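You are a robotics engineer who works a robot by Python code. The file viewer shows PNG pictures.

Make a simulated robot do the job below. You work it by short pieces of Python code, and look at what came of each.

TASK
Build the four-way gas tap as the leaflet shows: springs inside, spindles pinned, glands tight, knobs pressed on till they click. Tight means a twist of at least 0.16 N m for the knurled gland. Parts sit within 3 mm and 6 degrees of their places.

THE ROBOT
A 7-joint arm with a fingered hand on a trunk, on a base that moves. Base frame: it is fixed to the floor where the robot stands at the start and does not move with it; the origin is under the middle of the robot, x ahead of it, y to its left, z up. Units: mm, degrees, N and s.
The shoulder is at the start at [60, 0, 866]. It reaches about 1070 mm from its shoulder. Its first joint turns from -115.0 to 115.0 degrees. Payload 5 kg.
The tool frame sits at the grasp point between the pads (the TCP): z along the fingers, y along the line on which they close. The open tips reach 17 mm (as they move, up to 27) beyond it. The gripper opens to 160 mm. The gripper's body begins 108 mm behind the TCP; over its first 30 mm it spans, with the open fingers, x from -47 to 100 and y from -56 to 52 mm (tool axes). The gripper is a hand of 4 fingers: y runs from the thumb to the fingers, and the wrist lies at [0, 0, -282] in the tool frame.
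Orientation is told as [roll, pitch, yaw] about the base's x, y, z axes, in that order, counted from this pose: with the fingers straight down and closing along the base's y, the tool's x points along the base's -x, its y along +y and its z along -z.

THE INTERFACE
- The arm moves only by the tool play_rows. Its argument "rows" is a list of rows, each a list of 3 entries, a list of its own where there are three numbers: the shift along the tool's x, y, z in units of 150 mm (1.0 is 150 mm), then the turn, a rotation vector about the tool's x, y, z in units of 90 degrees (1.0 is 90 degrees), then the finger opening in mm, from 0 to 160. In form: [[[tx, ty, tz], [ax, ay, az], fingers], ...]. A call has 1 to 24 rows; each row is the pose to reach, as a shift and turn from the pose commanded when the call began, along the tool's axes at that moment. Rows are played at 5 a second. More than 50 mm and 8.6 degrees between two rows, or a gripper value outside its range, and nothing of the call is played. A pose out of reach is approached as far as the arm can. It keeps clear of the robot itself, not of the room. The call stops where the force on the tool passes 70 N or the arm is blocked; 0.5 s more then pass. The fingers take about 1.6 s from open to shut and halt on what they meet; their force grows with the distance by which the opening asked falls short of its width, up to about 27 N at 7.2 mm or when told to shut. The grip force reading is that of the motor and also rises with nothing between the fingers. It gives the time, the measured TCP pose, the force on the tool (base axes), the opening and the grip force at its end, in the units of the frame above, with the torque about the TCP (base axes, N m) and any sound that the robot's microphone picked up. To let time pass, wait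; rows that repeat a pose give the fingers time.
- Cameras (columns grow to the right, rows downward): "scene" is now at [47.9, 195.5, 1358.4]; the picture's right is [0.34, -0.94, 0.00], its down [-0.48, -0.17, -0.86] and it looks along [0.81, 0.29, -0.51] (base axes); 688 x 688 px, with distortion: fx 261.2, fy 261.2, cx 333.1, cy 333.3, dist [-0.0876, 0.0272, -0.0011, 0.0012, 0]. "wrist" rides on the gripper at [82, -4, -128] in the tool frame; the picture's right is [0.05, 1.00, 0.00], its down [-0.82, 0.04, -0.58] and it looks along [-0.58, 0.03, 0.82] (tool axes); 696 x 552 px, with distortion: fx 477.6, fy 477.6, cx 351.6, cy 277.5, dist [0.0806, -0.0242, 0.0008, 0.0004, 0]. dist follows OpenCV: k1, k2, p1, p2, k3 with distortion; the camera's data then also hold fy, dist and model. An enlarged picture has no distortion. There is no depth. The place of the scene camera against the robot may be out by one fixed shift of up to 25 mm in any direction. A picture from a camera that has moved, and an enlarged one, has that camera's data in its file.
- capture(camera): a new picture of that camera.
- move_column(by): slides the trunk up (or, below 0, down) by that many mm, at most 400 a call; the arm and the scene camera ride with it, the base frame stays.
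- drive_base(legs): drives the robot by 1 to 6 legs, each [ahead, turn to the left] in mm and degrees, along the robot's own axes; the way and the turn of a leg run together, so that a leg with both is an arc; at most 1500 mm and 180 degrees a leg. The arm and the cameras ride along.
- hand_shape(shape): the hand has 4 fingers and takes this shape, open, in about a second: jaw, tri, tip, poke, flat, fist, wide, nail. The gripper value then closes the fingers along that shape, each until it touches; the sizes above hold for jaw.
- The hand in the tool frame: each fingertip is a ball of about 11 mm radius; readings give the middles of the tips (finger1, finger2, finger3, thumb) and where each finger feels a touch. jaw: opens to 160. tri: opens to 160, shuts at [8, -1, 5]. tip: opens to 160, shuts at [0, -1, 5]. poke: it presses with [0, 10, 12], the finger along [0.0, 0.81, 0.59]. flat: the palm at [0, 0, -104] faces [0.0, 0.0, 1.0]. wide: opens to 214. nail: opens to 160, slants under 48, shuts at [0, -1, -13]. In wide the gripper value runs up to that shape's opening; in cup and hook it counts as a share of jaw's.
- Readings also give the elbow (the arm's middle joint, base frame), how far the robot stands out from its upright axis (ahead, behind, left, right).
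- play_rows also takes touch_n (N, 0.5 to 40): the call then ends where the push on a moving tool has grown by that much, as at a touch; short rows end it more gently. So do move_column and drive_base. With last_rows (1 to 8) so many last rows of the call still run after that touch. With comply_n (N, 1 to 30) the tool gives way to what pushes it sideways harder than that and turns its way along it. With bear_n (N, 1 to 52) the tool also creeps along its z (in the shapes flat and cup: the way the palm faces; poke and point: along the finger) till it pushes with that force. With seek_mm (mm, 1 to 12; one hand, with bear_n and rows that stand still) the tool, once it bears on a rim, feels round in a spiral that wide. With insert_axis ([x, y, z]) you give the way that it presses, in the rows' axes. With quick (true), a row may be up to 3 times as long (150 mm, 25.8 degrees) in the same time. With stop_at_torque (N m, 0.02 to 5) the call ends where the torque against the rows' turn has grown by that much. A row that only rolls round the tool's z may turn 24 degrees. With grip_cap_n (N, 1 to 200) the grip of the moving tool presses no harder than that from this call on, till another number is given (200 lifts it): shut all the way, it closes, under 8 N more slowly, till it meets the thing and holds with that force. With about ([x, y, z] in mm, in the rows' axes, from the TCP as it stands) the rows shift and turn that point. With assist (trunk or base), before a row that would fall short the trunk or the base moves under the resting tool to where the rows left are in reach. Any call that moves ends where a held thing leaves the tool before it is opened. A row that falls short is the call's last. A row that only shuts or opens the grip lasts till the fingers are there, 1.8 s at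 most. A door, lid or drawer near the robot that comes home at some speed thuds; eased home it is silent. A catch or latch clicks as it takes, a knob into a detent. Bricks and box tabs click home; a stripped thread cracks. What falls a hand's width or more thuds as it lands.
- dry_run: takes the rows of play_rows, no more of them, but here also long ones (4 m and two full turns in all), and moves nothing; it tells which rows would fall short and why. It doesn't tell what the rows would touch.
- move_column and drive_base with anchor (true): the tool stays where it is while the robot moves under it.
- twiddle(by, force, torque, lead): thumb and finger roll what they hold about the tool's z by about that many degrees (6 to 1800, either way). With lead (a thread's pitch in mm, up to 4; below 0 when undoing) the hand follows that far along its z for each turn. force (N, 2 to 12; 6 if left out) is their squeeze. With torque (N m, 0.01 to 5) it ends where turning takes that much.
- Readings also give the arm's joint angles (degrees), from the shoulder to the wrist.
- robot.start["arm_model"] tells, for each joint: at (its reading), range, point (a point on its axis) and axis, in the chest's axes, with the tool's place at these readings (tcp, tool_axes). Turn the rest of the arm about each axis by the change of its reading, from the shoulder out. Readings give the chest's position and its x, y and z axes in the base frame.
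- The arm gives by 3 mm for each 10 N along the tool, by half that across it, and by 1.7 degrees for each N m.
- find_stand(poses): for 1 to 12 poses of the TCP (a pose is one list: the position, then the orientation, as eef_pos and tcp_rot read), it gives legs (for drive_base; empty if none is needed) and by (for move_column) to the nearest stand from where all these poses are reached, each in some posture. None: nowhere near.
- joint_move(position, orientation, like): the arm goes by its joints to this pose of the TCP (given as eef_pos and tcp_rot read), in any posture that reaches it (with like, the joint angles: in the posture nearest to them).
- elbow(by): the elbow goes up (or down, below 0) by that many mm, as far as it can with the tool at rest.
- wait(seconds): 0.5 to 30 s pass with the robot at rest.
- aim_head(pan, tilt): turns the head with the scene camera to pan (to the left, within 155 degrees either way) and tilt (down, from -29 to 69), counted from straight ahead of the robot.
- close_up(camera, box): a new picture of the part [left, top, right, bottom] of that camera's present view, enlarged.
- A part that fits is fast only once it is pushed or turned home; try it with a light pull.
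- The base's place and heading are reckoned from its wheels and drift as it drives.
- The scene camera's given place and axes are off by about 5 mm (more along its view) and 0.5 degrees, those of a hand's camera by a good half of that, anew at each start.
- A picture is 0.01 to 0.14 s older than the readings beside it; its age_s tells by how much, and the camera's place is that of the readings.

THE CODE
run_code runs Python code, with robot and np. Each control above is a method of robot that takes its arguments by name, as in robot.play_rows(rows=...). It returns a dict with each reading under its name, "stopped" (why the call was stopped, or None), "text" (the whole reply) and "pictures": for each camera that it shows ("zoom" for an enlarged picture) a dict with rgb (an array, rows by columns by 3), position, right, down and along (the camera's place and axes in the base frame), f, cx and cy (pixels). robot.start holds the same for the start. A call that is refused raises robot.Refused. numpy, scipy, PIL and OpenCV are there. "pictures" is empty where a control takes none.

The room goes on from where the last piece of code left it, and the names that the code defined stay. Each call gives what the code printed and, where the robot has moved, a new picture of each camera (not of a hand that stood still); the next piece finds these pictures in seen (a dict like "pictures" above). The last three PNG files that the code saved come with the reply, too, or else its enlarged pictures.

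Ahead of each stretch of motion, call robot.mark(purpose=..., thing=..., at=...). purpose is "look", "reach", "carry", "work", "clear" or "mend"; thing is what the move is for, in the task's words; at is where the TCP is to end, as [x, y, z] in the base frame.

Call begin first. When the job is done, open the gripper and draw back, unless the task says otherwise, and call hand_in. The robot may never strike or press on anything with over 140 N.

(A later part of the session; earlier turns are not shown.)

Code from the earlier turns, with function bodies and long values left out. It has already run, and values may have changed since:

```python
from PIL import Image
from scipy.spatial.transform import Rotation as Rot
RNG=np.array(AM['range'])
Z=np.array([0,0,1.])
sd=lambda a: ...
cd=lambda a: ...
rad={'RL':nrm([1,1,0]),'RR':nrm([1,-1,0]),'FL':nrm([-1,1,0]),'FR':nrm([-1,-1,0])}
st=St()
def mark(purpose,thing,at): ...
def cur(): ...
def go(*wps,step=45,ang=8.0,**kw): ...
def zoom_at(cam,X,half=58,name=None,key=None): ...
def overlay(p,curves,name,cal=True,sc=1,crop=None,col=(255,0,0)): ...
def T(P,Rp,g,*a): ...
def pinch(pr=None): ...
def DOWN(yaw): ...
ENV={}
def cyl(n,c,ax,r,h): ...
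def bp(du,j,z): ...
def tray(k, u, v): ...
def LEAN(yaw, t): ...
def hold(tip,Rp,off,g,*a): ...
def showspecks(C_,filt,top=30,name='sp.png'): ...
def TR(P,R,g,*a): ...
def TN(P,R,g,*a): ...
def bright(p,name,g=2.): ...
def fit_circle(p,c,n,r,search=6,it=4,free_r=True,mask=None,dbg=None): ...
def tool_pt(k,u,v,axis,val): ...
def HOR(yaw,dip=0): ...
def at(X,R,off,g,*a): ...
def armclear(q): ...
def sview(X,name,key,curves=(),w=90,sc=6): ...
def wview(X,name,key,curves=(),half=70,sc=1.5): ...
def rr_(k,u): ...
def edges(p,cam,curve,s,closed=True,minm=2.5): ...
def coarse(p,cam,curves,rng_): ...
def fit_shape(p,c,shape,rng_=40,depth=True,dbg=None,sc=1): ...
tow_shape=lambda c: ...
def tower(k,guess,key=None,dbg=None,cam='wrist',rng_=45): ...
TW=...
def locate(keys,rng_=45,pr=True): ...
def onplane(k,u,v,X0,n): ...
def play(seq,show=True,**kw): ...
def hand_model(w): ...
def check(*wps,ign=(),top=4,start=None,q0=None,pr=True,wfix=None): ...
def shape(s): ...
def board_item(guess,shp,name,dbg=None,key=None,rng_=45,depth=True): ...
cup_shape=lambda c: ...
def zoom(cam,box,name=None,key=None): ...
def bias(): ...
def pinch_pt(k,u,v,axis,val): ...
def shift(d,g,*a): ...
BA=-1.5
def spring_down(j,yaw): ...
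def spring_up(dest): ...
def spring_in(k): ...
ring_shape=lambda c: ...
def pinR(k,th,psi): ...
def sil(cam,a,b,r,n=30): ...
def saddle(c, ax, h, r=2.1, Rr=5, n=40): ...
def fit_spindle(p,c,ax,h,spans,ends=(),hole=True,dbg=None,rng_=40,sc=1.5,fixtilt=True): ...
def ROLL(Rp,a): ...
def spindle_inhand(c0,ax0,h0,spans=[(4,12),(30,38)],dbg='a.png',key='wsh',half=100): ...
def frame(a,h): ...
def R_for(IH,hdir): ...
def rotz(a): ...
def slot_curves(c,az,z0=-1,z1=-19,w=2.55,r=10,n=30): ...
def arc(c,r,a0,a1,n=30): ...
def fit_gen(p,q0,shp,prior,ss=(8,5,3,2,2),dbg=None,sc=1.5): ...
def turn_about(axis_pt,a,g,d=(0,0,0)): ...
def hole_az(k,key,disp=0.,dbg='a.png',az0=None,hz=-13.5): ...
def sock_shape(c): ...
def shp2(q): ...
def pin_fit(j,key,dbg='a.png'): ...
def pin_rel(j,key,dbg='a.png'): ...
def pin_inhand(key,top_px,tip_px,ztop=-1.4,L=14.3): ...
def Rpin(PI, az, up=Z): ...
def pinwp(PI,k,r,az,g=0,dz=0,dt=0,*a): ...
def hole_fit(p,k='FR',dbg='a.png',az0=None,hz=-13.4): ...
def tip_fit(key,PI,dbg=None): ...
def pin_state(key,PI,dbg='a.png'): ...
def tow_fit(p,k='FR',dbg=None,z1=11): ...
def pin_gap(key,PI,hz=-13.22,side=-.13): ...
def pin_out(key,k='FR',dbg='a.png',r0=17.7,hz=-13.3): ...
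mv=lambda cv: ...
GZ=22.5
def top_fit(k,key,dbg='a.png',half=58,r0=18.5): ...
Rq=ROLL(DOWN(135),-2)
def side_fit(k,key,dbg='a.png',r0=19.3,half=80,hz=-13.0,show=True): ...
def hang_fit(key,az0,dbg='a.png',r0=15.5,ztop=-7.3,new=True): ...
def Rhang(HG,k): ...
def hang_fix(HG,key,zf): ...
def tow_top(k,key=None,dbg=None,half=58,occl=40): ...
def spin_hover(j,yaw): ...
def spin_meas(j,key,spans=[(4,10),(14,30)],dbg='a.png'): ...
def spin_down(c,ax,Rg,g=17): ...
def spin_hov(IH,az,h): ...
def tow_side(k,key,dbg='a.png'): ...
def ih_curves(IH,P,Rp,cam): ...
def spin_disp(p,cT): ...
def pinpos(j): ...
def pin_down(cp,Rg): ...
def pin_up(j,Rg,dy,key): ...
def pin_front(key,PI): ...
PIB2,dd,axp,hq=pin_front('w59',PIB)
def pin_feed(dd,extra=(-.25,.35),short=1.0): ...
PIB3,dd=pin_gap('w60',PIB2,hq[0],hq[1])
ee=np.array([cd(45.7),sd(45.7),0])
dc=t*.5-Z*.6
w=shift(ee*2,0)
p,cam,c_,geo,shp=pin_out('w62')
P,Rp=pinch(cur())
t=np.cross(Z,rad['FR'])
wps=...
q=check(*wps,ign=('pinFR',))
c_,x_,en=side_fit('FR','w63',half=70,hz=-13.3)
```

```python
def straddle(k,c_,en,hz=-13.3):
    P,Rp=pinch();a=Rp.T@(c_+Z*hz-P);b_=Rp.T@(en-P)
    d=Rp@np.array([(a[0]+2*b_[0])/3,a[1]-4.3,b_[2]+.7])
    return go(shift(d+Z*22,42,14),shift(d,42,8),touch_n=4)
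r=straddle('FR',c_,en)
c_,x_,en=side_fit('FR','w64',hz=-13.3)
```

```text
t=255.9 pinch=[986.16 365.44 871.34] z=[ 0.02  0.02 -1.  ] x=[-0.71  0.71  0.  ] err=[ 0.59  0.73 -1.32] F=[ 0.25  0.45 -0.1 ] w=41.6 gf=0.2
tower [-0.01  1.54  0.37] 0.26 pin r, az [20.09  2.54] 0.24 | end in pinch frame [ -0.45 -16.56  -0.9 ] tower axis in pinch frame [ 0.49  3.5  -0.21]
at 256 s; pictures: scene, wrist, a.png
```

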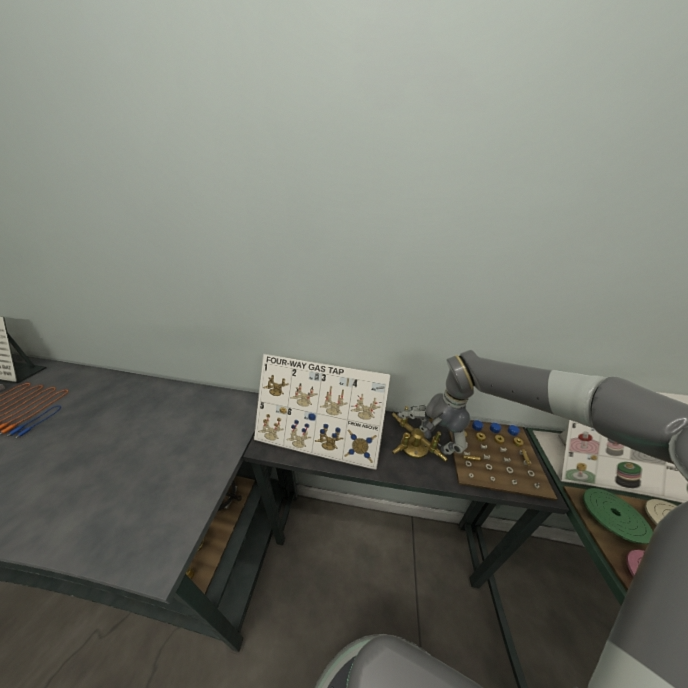

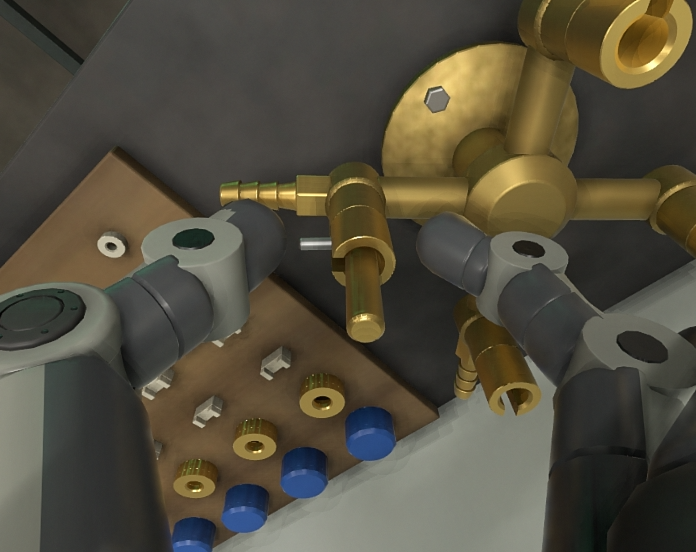

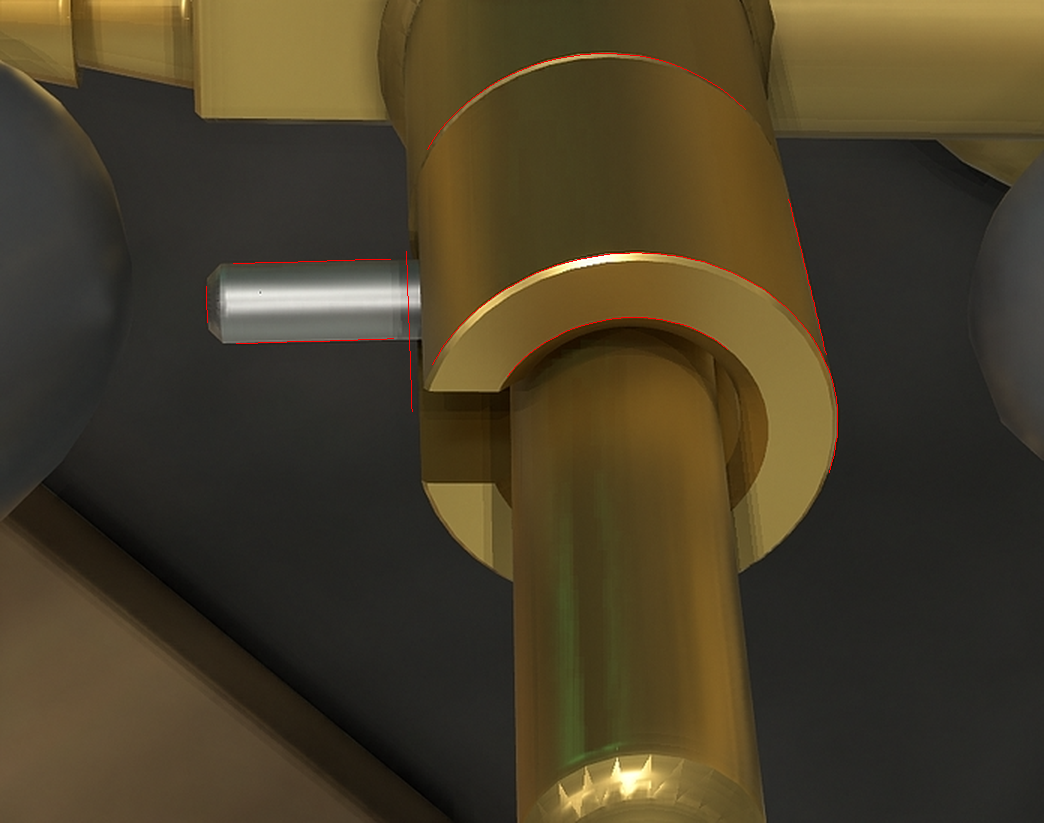

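```python
dc=Rq@np.array([-.3,-1.0,0])
mark('work','pin into the spindle',cur()[0]+dc)
w=shift(dc,16)
r=play([shift(dc,34),w,w,w,w,w],grip_cap_n=20)
print(st.r['fingertips'])
pz=zoom_at('wrist',TW['FR']-Z*6+rad['FR']*4,80,None,'w65');bright(pz,'b.png',1.5)
```

```text
t=262.0 pinch=[986.69 367.28 870.37] z=[ 0.02  0.03 -1.  ] x=[-0.71  0.71  0.  ] err=[ 1.61  3.48 -2.25] F=[ 3.32  3.76 -0.9 ] w=22.0 gf=19.8
   | mean force: [2.0, 5.02, -1.26]
   | touch: [-, [-0.2, 11.8, 5.7], -, [0.8, -11.2, 3.6]]
   | heard: snap
[[30.0, 107.5, -0.5], [0.2, 20.3, 4.9], [-30.5, 93.8, 5.0], [-0.2, -20.5, 2.1]]
at 262 s; pictures: scene, wrist, b.png
```

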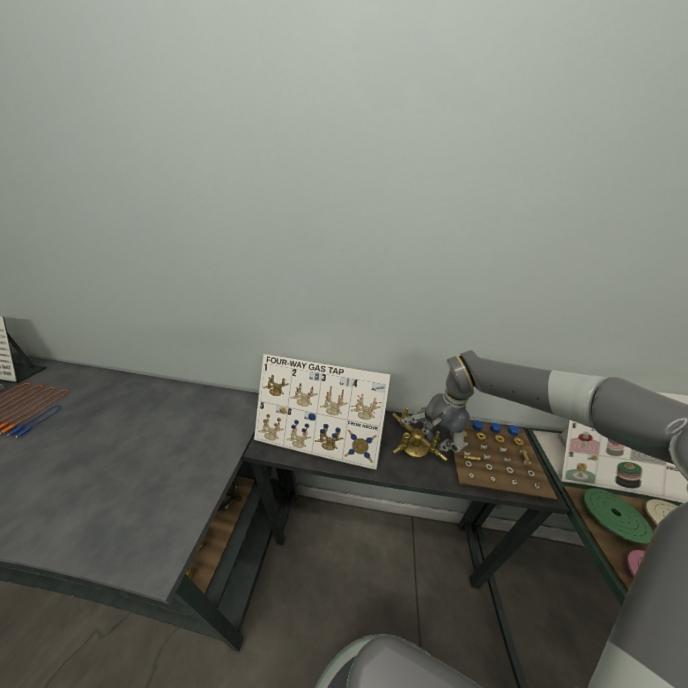

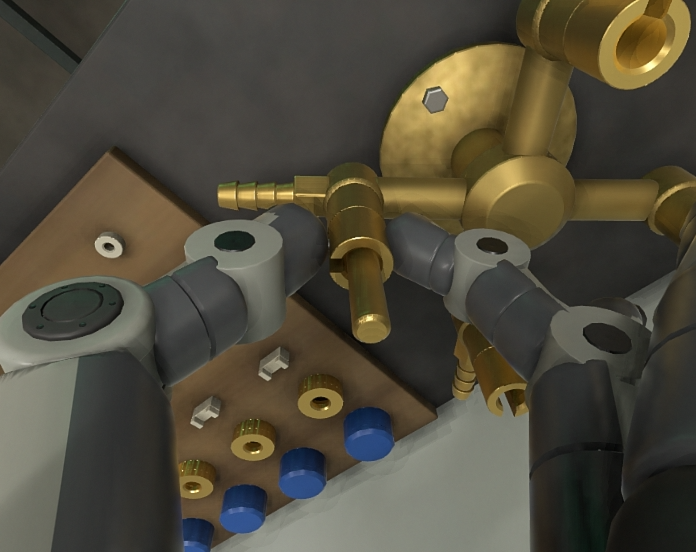

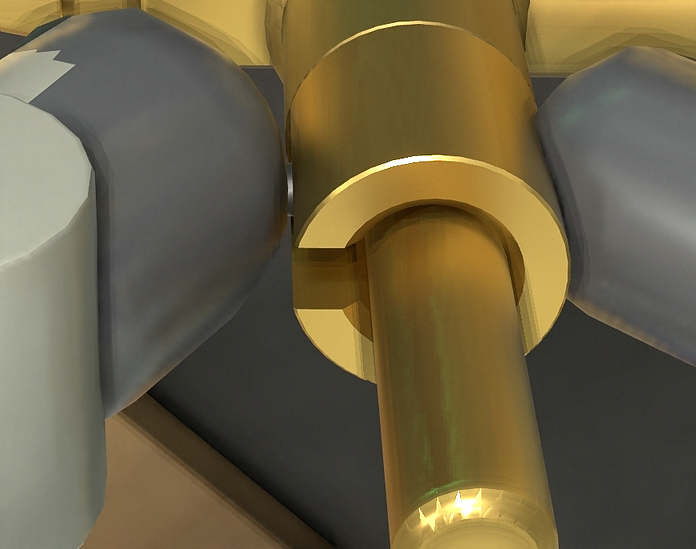

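```python
def to_top(yaw,c_rel=(.5,4.3,0),hz=-13.3):
    Rg=ROLL(DOWN(yaw),-2);P0,_=pinch(cur());ax_c=P0+Rq@np.array(c_rel)
    tg=np.r_[ax_c[:2],P0[2]-hz+GZ+.5]-Rg@np.array([0,.7,0])
    mid=T(P0+(tg-P0)*[.6,.6,.85],ROLL(DOWN(135+(yaw-135)*.8),-2),32)
    wps=[T(P0,Rq,32),T(P0+Z*14,Rq,32),mid,T(tg,Rg,20)]
    check(*wps,ign=('pinFR',))
    mark('reach','spindle with its pin',tg)
    go(*wps);return Rg
Rg=to_top(128)
c_,x_,en=side_fit('FR','w66',half=80,hz=-13.3)
```

```text
clear [(2.4, 'towFR', 'fingertip', 0), (4.9, 'SFR', 'fingertip', 6), (8.0, 'SRL', 'f1', 4), (12.2, 'armFR', 'fingernail', 0)] of 6 | arm (150.0, 'wall') q [ 40.  46.  65.  98. -66.  75. -30.] margin 47 ikerr 0.0
t=265.0 pinch=[987.12 367.72 907.09] z=[ 0.03  0.02 -1.  ] x=[-0.62  0.79  0.  ] err=[-0.1   0.95 -1.8 ] F=[-0.51  0.69 -0.1 ] w=21.8 gf=10.8
tower [ 1.41  1.5  -1.98] 0.47 pin r, az [13.41  0.82] 0.23 | end in pinch frame [ -3.08 -12.44  37.09] tower axis in pinch frame [-1.25  0.83 37.6 ]
at 265 s; pictures: scene, wrist, a.png
```

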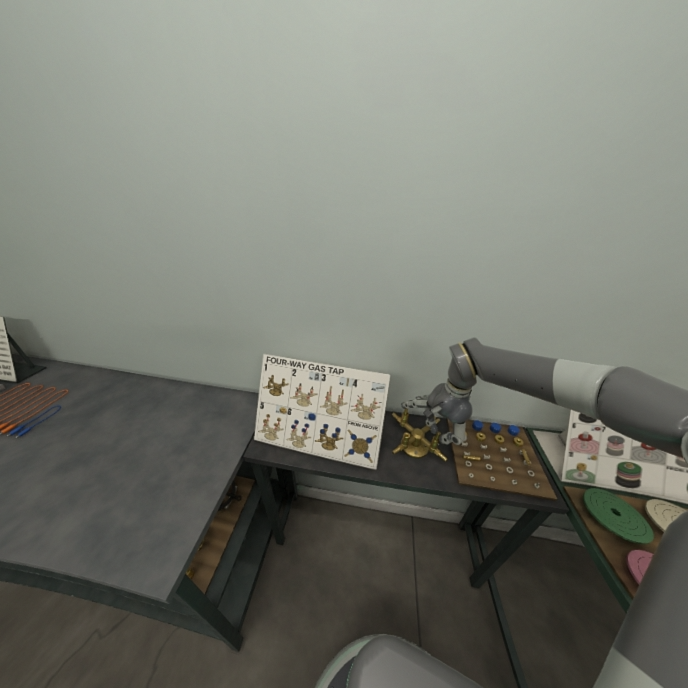

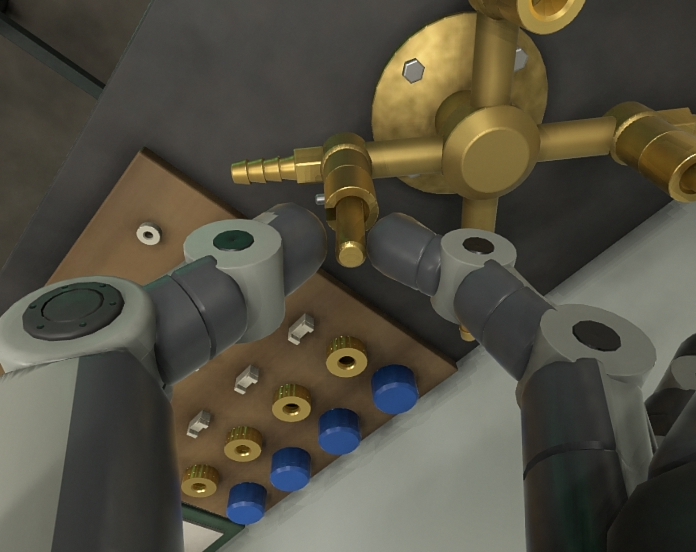

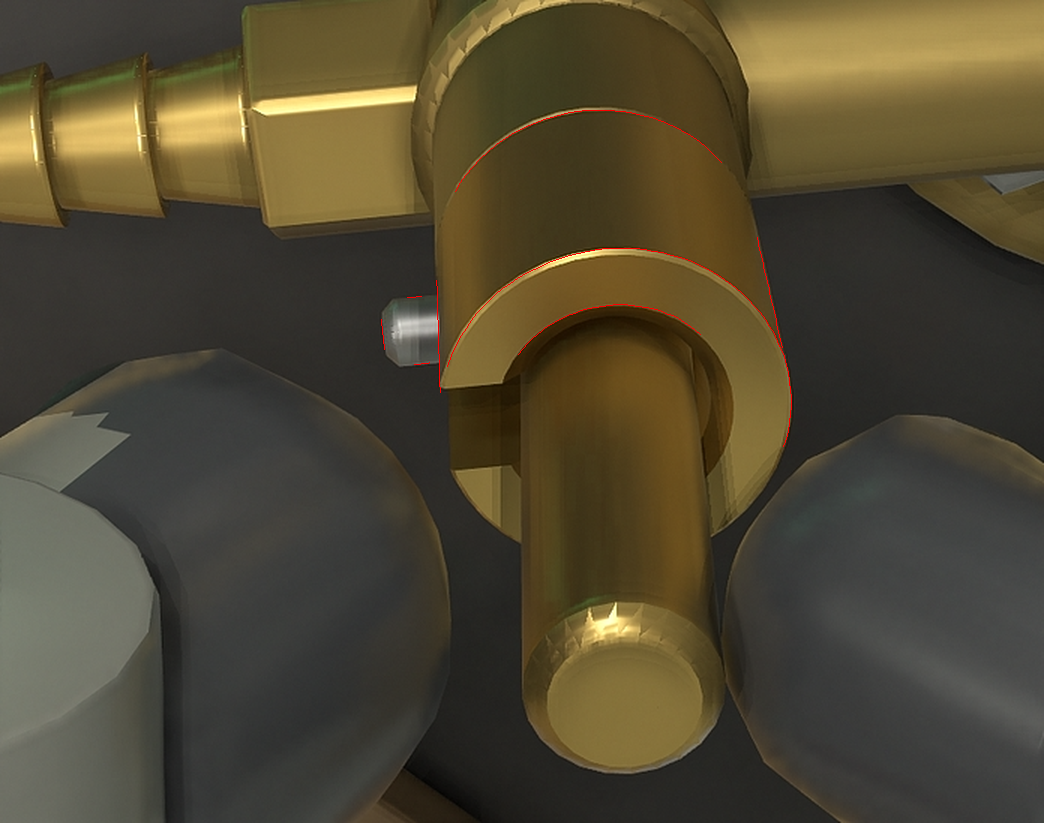

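```python
def top_lift(Rg,dx,dy,key,az0):
    dc=Rg@np.array([dx,dy,0]);w=shift(dc,0)
    r=play([w,w],grip_cap_n=5)
    mark('carry','spindle with its pin',cur()[0]+Z*34)
    r=go(shift(Z*6,0,3),shift(Z*35,0,8),touch_n=3)
    ENV.pop('SFR',None);ENV.pop('pinFR',None);st.idle=100
    return hang_fit(key,az0,r0=13.2)
HG=top_lift(Rg,-1.0,0,'w67',-97);HG=hang_fix(HG,'w67',46.5)
c,e_=tow_top('FR');P,Rp=pinch();print('FR - foot',c-(P+Rp@HG[0]),e_,'in hand axes',Rp.T@(c-(P+Rp@HG[0])))
Rd=Rhang(HG,'RR');print(np.degrees(np.arctan2(Rd[1,0],Rd[0,0]))%360,Rd[:,2])
P,Rp=pinch(cur())
wps=[T([1025,364,P[2]+6],DOWN(172),0),hold(TW['RR']+Z*10,Rd,HG[0],0)]
q=check(*wps,wfix=6.5);check(hold(TW['RR']-Z*23,Rd,HG[0],0),start=wps[-1][:2],q0=q,wfix=6.5,top=6)
```

```text
t=266.1 pinch=[988.25 367.93 908.16] z=[ 0.03  0.03 -1.  ] x=[-0.62  0.79  0.  ] err=[ 0.41  1.95 -0.73] F=[ 0.29 -0.09  0.1 ] w=5.6 gf=4.9
   | touch: [-, [-0.3, 4.8, 5.3], -, [1.5, -4.7, 4.5]]
t=268.0 pinch=[989.16 365.5  942.9 ] z=[ 0.03  0.02 -1.  ] x=[-0.62  0.79  0.  ] err=[ 1.32 -0.48 -0.99] F=[-0.51  0.37 -0.6 ] w=5.7 gf=4.7
   | touch: [-, [-0.3, 3.8, 6.7], -, [0.8, -5.5, 4.5]]
q [  1.62   0.02  -0.97  -1.2   -7.03 -96.56  13.24] 0.24 foot [ 0.86 -0.91 44.95]
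FR - foot [  0.25   1.19 -13.63] 0.4484782290720287 in hand axes [ 0.77  0.41 13.66]
218.4581201625291 [-0.03  0.01 -1.  ]
clear [(23.3, 'leaflet', 'f1', 11), (25.5, 'wall', 'wrist', 30), (26.6, 'SRL', 'f3in', 10), (41.9, 'towRR', 'fingernail', 30)] of 30 | arm (39.1, 'wall') q [  25.   57.   63.   69.  -78.   99. -136.] margin 36 ikerr 0.0
clear [(9.4, 'towRR', 'fingernail', 4), (18.4, 'SRL', 'f3in', 4), (22.1, 'towFL', 'f1in', 4), (25.5, 'wall', 'wrist', 0), (29.2, 'towRL', 'f3in', 4), (32.0, 'leaflet', 'f3', 0)] of 4 | arm (39.1, 'wall') q [  26.   58.   63.   71.  -78.   96. -133.] margin 37 ikerr 0.0
at 268 s; pictures: scene, wrist, a.png
```

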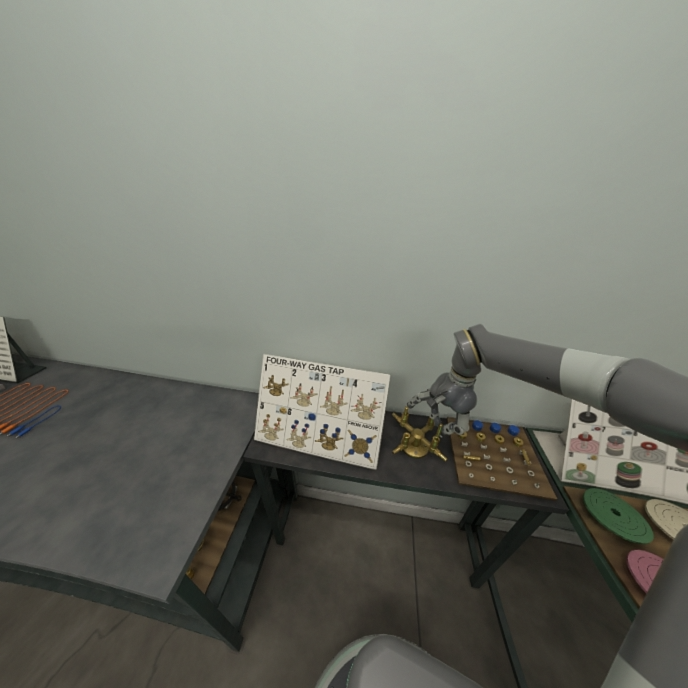

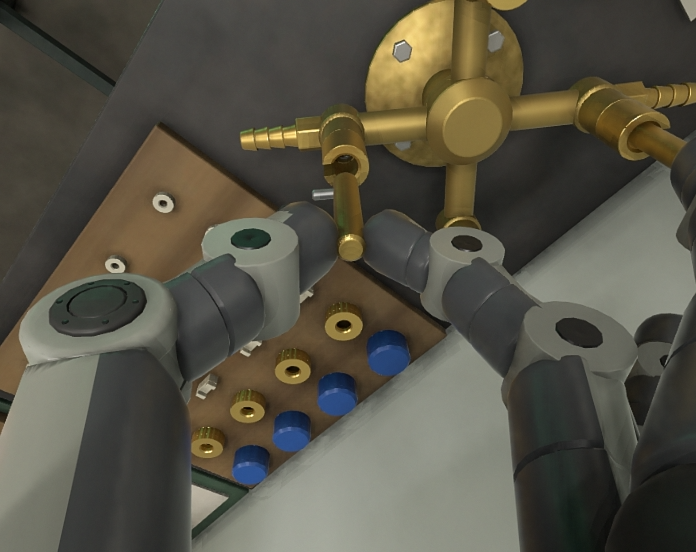

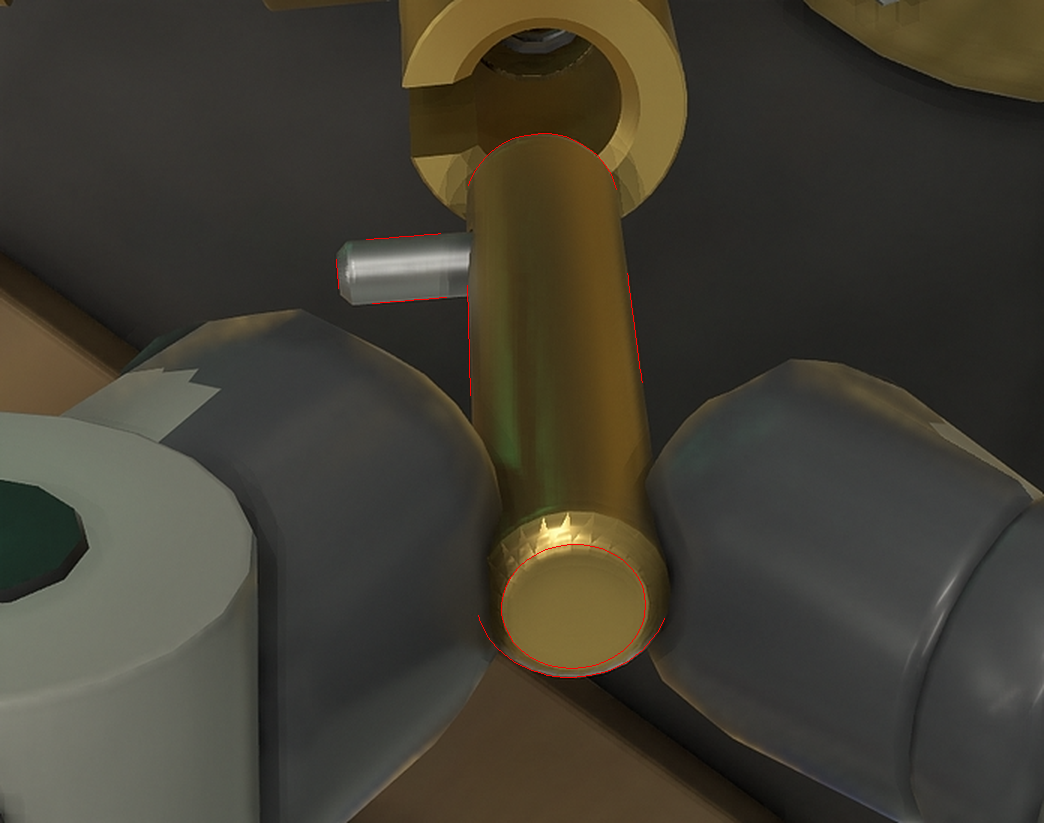

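```python
mark('carry','spindle with its pin',hold(TW['RR']-Z*22.5,Rd,HG[0],0)[0])
go(*wps)
HG2=hang_fix(hang_fit('w68',-96,dbg='b.png',r0=13.2),'w68',46.5)
c,e_=tow_top('RR','w69','a.png');P,Rp=pinch();dd=c-(P+Rp@HG2[0]);print('RR - foot',dd,e_,c-TW['RR'],'axis',Rp@HG2[1],'pin az',np.degrees(np.arctan2(*(Rp@HG2[2])[1::-1])))
```

```text
t=270.9 pinch=[1075.74  367.18  939.75] z=[-0.03  0.   -1.  ] x=[-0.78 -0.62  0.02] err=[-0.98  0.03 -1.35] F=[-0.7   0.12  0.3 ] w=5.7 gf=5.0
   | touch: [-, [0.1, 4.0, 5.4], -, [1.1, -5.9, 4.7]]
q [  1.8    0.02  -1.11  -1.3   -7.31 -96.42  13.21] 0.22 foot [ 0.94 -0.99 44.67]
RR - foot [  0.52   1.91 -10.53] 0.4930955729250933 [-0.31  1.82 -1.88] axis [ 0. -0. -1.] pin az -45.18188362696587
at 271 s; pictures: scene, wrist, b.png, a.png
```

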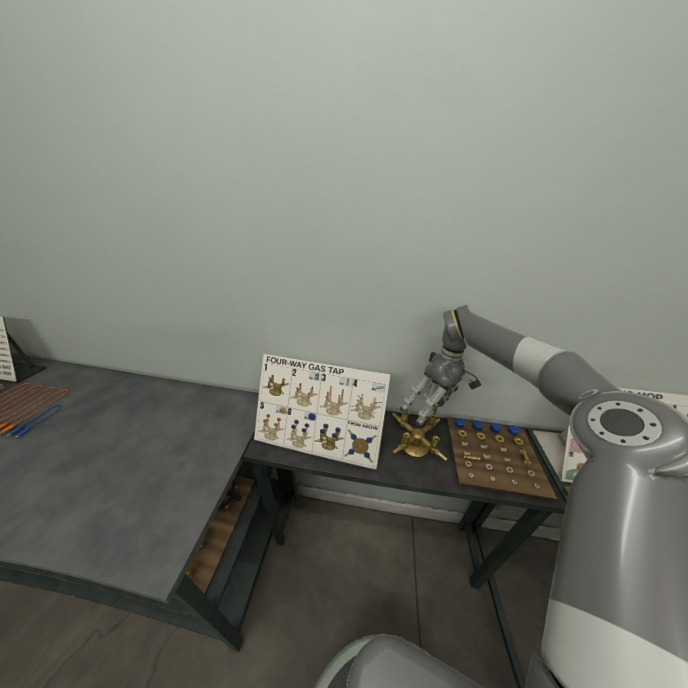

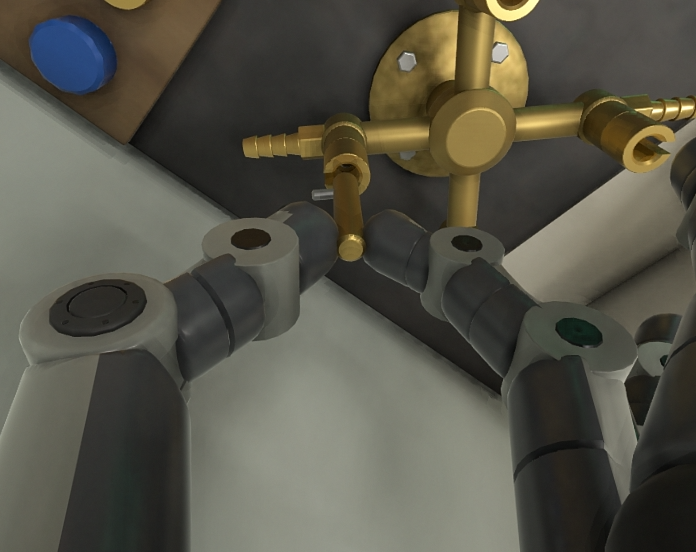

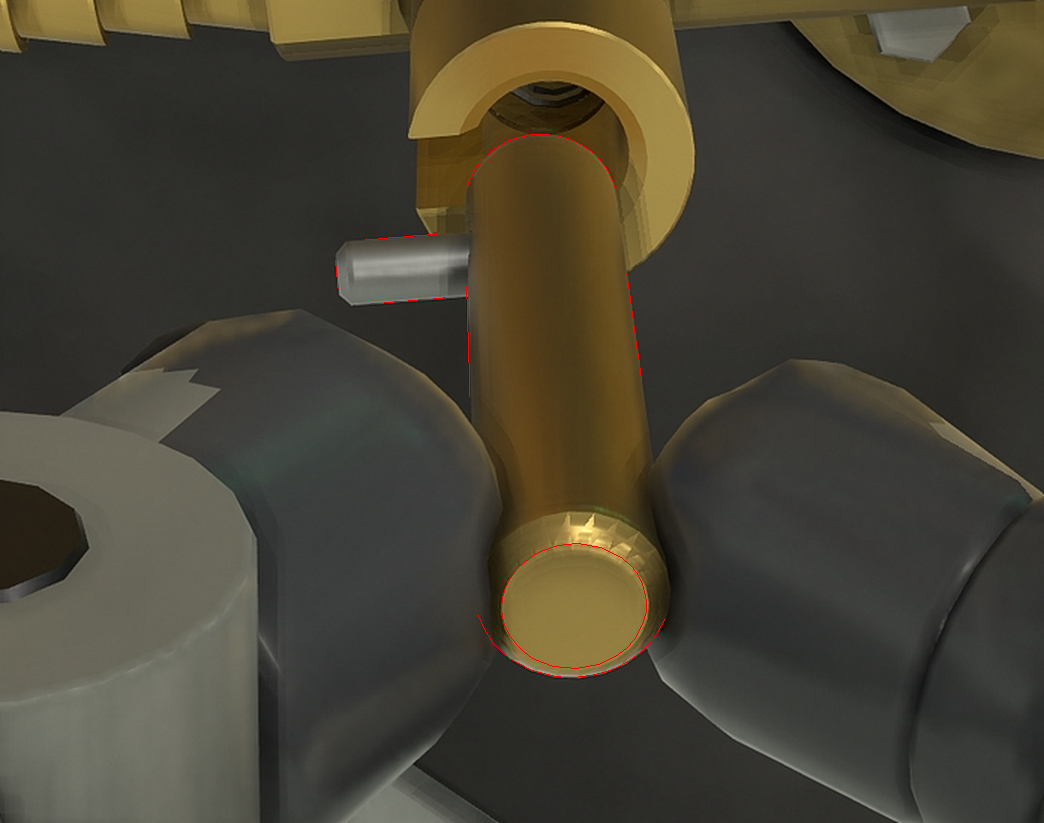

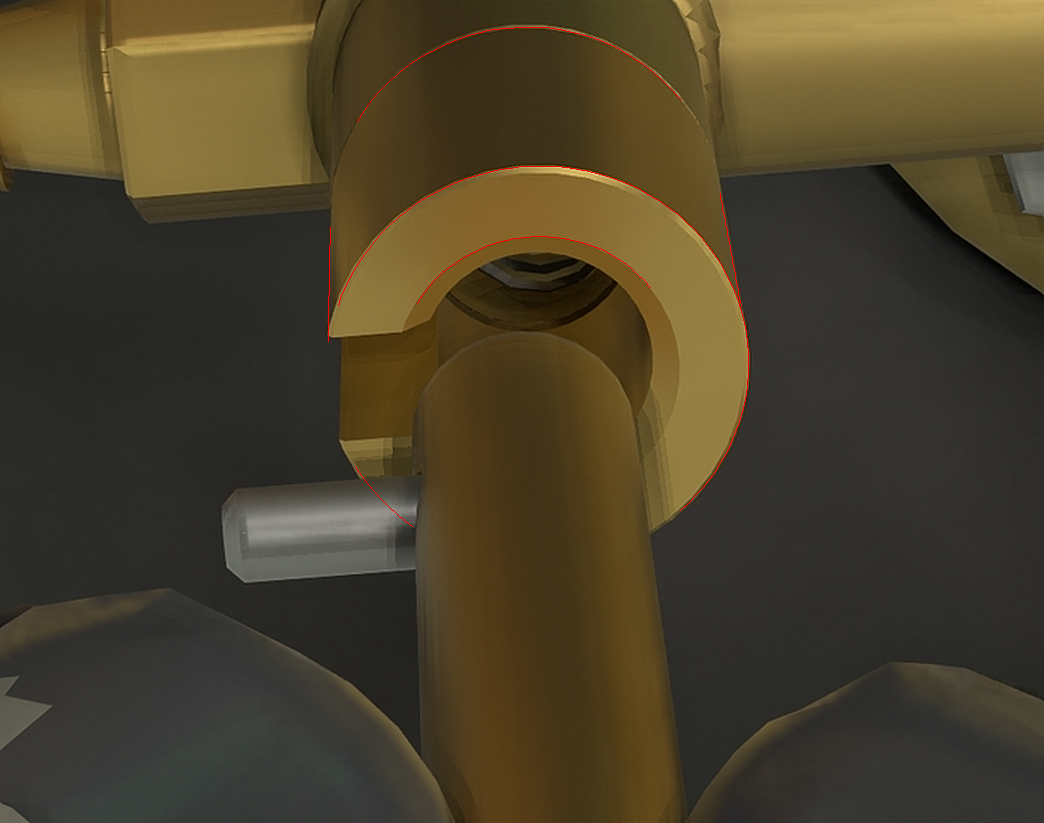

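```python
def hang_down(k,dd,key):
    dxy=np.r_[dd[:2],0];z0=cur()[0][2]
    r=go(shift(dxy+Z*(dd[2]+4),0,4),shift(dxy+Z*(dd[2]-18),0,4),shift(dxy+Z*(dd[2]-24.5),0,1.5),touch_n=2.5)
    print('foot cmd',-(z0-cur()[0][2])-dd[2])
    c,e_=tow_top(k,key,'a.png',half=85,occl=75);P,Rp=pinch();print('foot - top',(P+Rp@HG2[0])-c)
hang_down('RR',dd+np.array([.3,.25,0]),'w70')
```

```text
t=274.2 pinch=[1077.76  368.52  906.72] z=[-0.03  0.01 -1.  ] x=[-0.79 -0.62  0.01] err=[ 0.24 -0.83  0.65] F=[-0.41  0.03  2.2 ] w=6.1 gf=5.4
   | touch: [-, [-0.1, 4.6, 5.3], -, [0.8, -5.4, 4.6]]
   | stopped in row 13: the force on the tool changed by as much as was asked; the commanded pose now lies on the row's line, as far along as the tool got
foot cmd -23.418412718219315
foot - top [  0.68   0.65 -22.44]
at 274 s; pictures: scene, wrist, a.png
```

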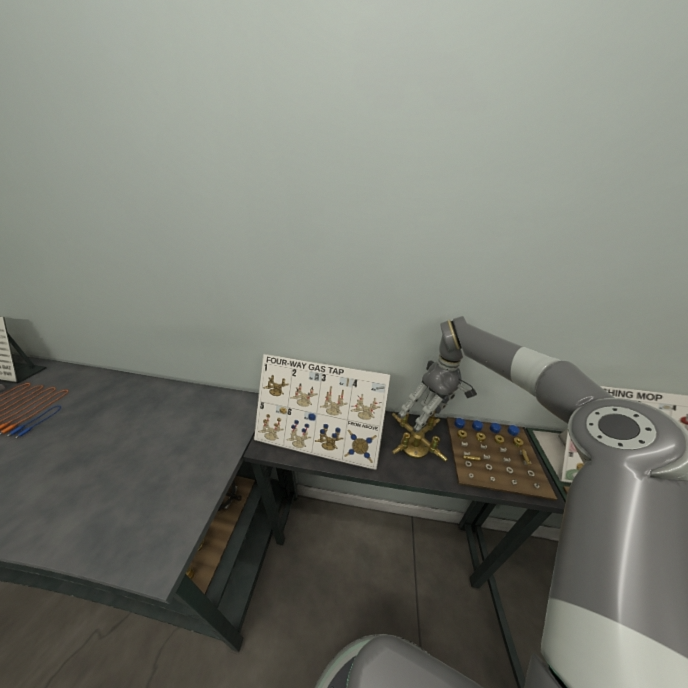

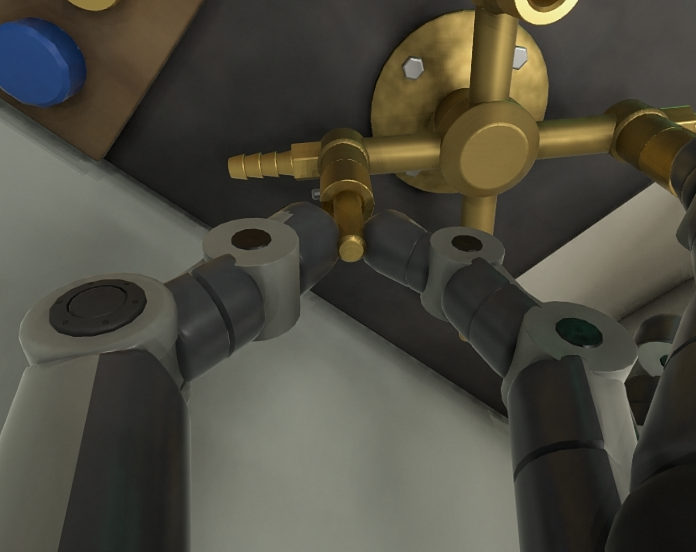

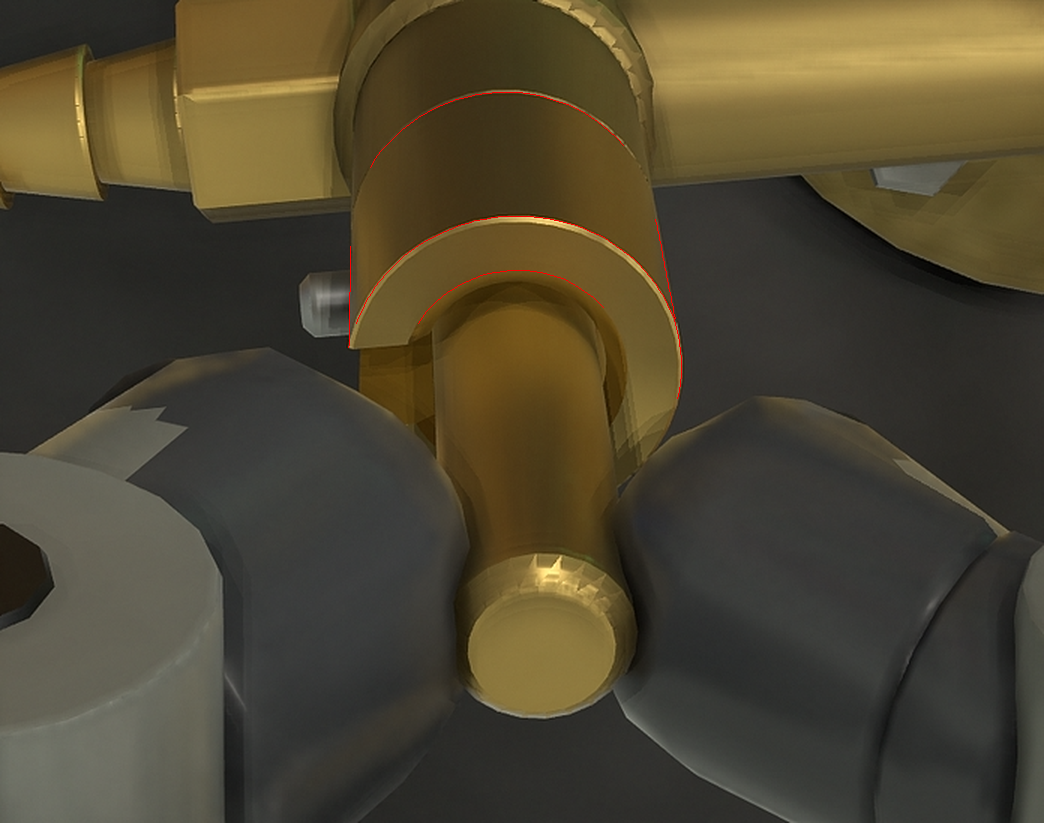

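```python
cyl('SRR',TW['RR'],Z,5,29.5);cyl('pinRR',TW['RR']-[0,0,13.3],rad['RR'],2,13.5)
print(RNG.T)
c3=bp(33.5,3,0);c3[2]=803.6;a3=rotz(BA)[:,0]
P,Rp=pinch(cur())
for d in(8,11,14,18):
    st.idle=125
    Rg=ROLL(LEAN(178.5,-d),-1.5);G=c3+a3*23
    print('d',d,'z',Rg[:,2])
    wps=[T(P,Rp,19),T(P+Z*30,Rp,19),T([1050,230,915],LEAN(195,-d/2),17),T(G+Z*27,Rg,17)]
    q=check(*wps,ign=('SRR','towRR'));q=check(T(G+Z*1,Rg,17),start=wps[-1][:2],q0=q,top=6,wfix=17)
    IH=(Rg.T@(c3-G)+[0,0,1],Rg.T@a3,Rg.T@Z);st.idle=100
    Rf=R_for(IH,[cd(225),sd(225),0])
    from scipy.spatial.transform import Slerp
    sl=Slerp([0,1],Rot.from_matrix([Rg,Rf]))
    w2=[T(G+Z*30,Rg,0),T([1020,160,900],sl(.3).as_matrix(),0),T([985,280,945],sl(.7).as_matrix(),0),spin_hov(IH,225,12)]
    q=check(*w2,start=T(G+Z*1,Rg,0)[:2],q0=q,wfix=6,ign=('spn3','crA3','crB3','board','table'));q=check(spin_hov(IH,225,-22),start=w2[-1][:2],q0=q,wfix=6,top=6)
st.idle=100
```

```text
[[-112.  -18. -147.    2. -164. -164. -172.]
 [ 112.  155.  147.  147.  164.  164.  172.]]
d 8 z [-0.14  0.03 -0.99]
clear [(12.0, 'mop', 'thumb', 46), (16.4, 'spn3', 'thumbnail', 44), (17.3, 'crB3', 'fingernail', 46), (20.9, 'crA3', 'fingernail', 46)] of 46 | arm (38.3, 'wall') q [  38.   69.   51.   51.  -78.  102. -129.] margin 37 ikerr 0.0
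clear [(-0.6, 'board', 'thumbnail', 3), (4.1, 'crB3', 'thumbtip', 3), (4.2, 'spn3', 'fingertip', 3), (7.4, 'table', 'thumbnail', 3), (10.6, 'crA3', 'thumbtip', 3), (10.7, 'crB2', 'finger', 3)] of 3 | arm (48.1, 'mop') q [  38.   71.   50.   51.  -78.  100. -128.] margin 42 ikerr 0.0
clear [(9.1, 'crB1', 'f3in', 0), (10.7, 'gl1', 'f3in', 0), (11.1, 'crA1', 'f1in', 0), (15.0, 'mop', 'thumb', 3)] of 46 | arm (51.7, 'mop') q [  87.  109.   88.  121.  -65.   33. -148.] margin 24 ikerr 0.0
clear [(-0.4, 'towFR', 'thumbtip', 4), (16.5, 'table', 'cam', 4), (20.3, 'board', 'cam', 4), (35.0, 'towbFR', 'thumbtip', 4), (35.3, 'sock0', 'cam', 4), (38.0, 'armFR', 'thumbtip', 4)] of 4 | arm (79.8, 'green') q [  87.  115.   85.  120.  -65.   34. -156.] margin 16 ikerr 0.0
d 11 z [-0.19  0.03 -0.98]
clear [(12.5, 'mop', 'thumb', 46), (16.4, 'spn3', 'thumbnail', 44), (17.6, 'crB3', 'fingernail', 46), (20.7, 'crA3', 'fingernail', 46)] of 46 | arm (37.4, 'wall') q [  34.   70.   48.   46.  -79.  108. -134.] margin 37 ikerr 0.0
clear [(-0.6, 'board', 'thumbnail', 3), (4.1, 'crB3', 'thumbtip', 3), (4.2, 'spn3', 'fingertip', 3), (7.4, 'table', 'thumbnail', 3), (9.6, 'gl1', 'f3', 3), (10.4, 'crB2', 'finger', 3)] of 3 | arm (37.0, 'wall') q [  34.   73.   48.   44.  -80.  106. -133.] margin 37 ikerr 0.0
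clear [(8.5, 'crB1', 'f3in', 0), (9.9, 'gl1', 'f3in', 0), (12.3, 'crA1', 'f1in', 0), (15.4, 'mop', 'thumb', 3)] of 46 | arm (37.0, 'wall') q [  86.  104.   88.  122.  -65.   32. -145.] margin 25 ikerr 0.0
clear [(-0.4, 'towFR', 'thumbtip', 4), (24.9, 'table', 'cam', 4), (28.1, 'board', 'cam', 4), (35.0, 'towbFR', 'thumbtip', 4), (38.1, 'armFR', 'thumbtip', 4), (39.0, 'nutFR', 'thumbtip', 4)] of 4 | arm (97.1, 'green') q [  86.  110.   85.  120.  -65.   33. -152.] margin 20 ikerr 0.0
d 14 z [-0.24  0.03 -0.97]
clear [(10.7, 'wall', 'wrist', 46), (13.2, 'mop', 'thumb', 46), (16.4, 'spn3', 'thumbnail', 44), (18.0, 'crB3', 'fingernail', 46)] of 46 | arm (23.0, 'wall') q [  31.   72.   45.   38.  -81.  114. -140.] margin 32 ikerr 0.0
clear [(-0.6, 'board', 'thumbnail', 3), (4.1, 'crB3', 'thumbtip', 3), (4.2, 'spn3', 'fingertip', 3), (7.4, 'table', 'thumbnail', 3), (7.6, 'gl1', 'f3', 3), (10.0, 'crB2', 'finger', 3)] of 3 | arm (22.3, 'wall') q [  30.   75.   44.   37.  -81.  113. -139.] margin 31 ikerr 0.0
clear [(7.9, 'crB1', 'f3in', 0), (9.2, 'gl1', 'f3in', 0), (10.7, 'wall', 'wrist', 0), (13.5, 'crA1', 'f1in', 0)] of 46 | arm (22.3, 'wall') q [  85.  100.   87.  122.  -64.   31. -142.] margin 25 ikerr 0.0
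clear [(-0.3, 'towFR', 'thumbtip', 4), (33.5, 'table', 'cam', 4), (35.1, 'towbFR', 'thumbtip', 4), (36.1, 'board', 'cam', 4), (38.2, 'armFR', 'thumbtip', 4), (39.1, 'nutFR', 'thumbtip', 4)] of 4 | arm (117.9, 'green') q [  85.  106.   85.  121.  -65.   32. -148.] margin 24 ikerr 0.0
d 18 z [-0.31  0.03 -0.95]
clear [(-7.9, 'wall', 'wrist', 46), (14.5, 'mop', 'thumb', 46), (16.4, 'spn3', 'thumbnail', 44), (18.5, 'crB3', 'fingernail', 46)] of 46 | arm (4.1, 'wall') q [  24.   77.   38.   24.  -85.  126. -152.] margin 20 ikerr 0.0
clear [(-7.9, 'wall', 'wrist', 0), (-0.6, 'board', 'thumbnail', 3), (4.1, 'crB3', 'thumbtip', 3), (4.2, 'spn3', 'fingertip', 3), (4.9, 'gl1', 'f3', 3), (7.4, 'table', 'thumbnail', 3)] of 3 | arm (3.0, 'wall') q [  22.   82.   37.   18.  -86.  127. -154.] margin 14 ikerr 0.0
clear [(-7.9, 'wall', 'wrist', 0), (7.2, 'crB1', 'f3in', 0), (8.7, 'gl1', 'f3in', 0), (15.0, 'crA1', 'f1in', 0)] of 47 | arm (3.1, 'wall') q [  84.   92.   87.  122.  -63.   31. -136.] margin 12 ikerr 0.0
clear [(-0.2, 'towFR', 'thumbtip', 4), (35.2, 'towbFR', 'thumbtip', 4), (38.3, 'armFR', 'thumbtip', 4), (39.1, 'nutFR', 'thumbtip', 4), (41.6, 'nozFR', 'thumbtip', 4), (45.1, 'table', 'cam', 4)] of 4 | arm (148.0, 'greenboard') q [  84.  100.   84.  121.  -65.   30. -144.] margin 25 ikerr 0.0
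at 274 s; pictures: none, as the robot has not moved
```

```python
P,Rp=pinch(cur())
mark('clear','spindle',P+Z*30)
go(T(P,Rp,19),T(P+Z*30,Rp,19));st.idle=125
c_,q_,x_=top_fit('RR','w71',r0=13.3,dbg='c.png')
print(ENV['mop'][1:])
def box_edges(k):
    _,c,Rb,hs=ENV[k];out=[]
    for i in range(3):
        for s1 in(-1,1):
            for s2 in(-1,1):
                o=[j for j in range(3) if j!=i];a=np.zeros(3);a[o[0]]=s1*hs[o[0]];a[o[1]]=s2*hs[o[1]];b=a.copy();a[i]=-hs[i];b[i]=hs[i];out.append(c+np.linspace(a,b,20)@Rb.T)
    return out
ps=zoom('scene',[490,370,640,520],None,'s71');overlay(ps,box_edges('mop'),'a.png',sc=1.5)
ps=zoom('scene',[385,385,455,455],None,'s72');Image.fromarray(ps['rgb']).resize((1032,1032),Image.LANCZOS).save('b.png')
```

```text
t=275.9 pinch=[1077.76  367.7   937.4 ] z=[-0.03  0.01 -1.  ] x=[-0.79 -0.62  0.01] err=[ 0.23 -1.65  0.25] F=[-0.31 -0.64 -0.6 ] w=18.4 gf=0.1
code6:33: RuntimeWarning: invalid value encountered in divide
  def nrm(v): v=np.array(v,float);return v/np.linalg.norm(v)
tower [0.11 0.13 1.18] 0.45 spindle top [-5.84 -6.88 47.41] 0.48 pin r, az, z [ 13.57  -1.18 -13.07] 0.24
(array([1042.64, -239.5 ,  911.  ]), array([[ 0.51, -0.01,  0.86],
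       [-0.  , -1.  , -0.01],
       [ 0.86,  0.  , -0.51]]), array([152.46, 212.  ,   1.5 ]))
at 276 s; pictures: scene, wrist, c.png, a.png, b.png
```

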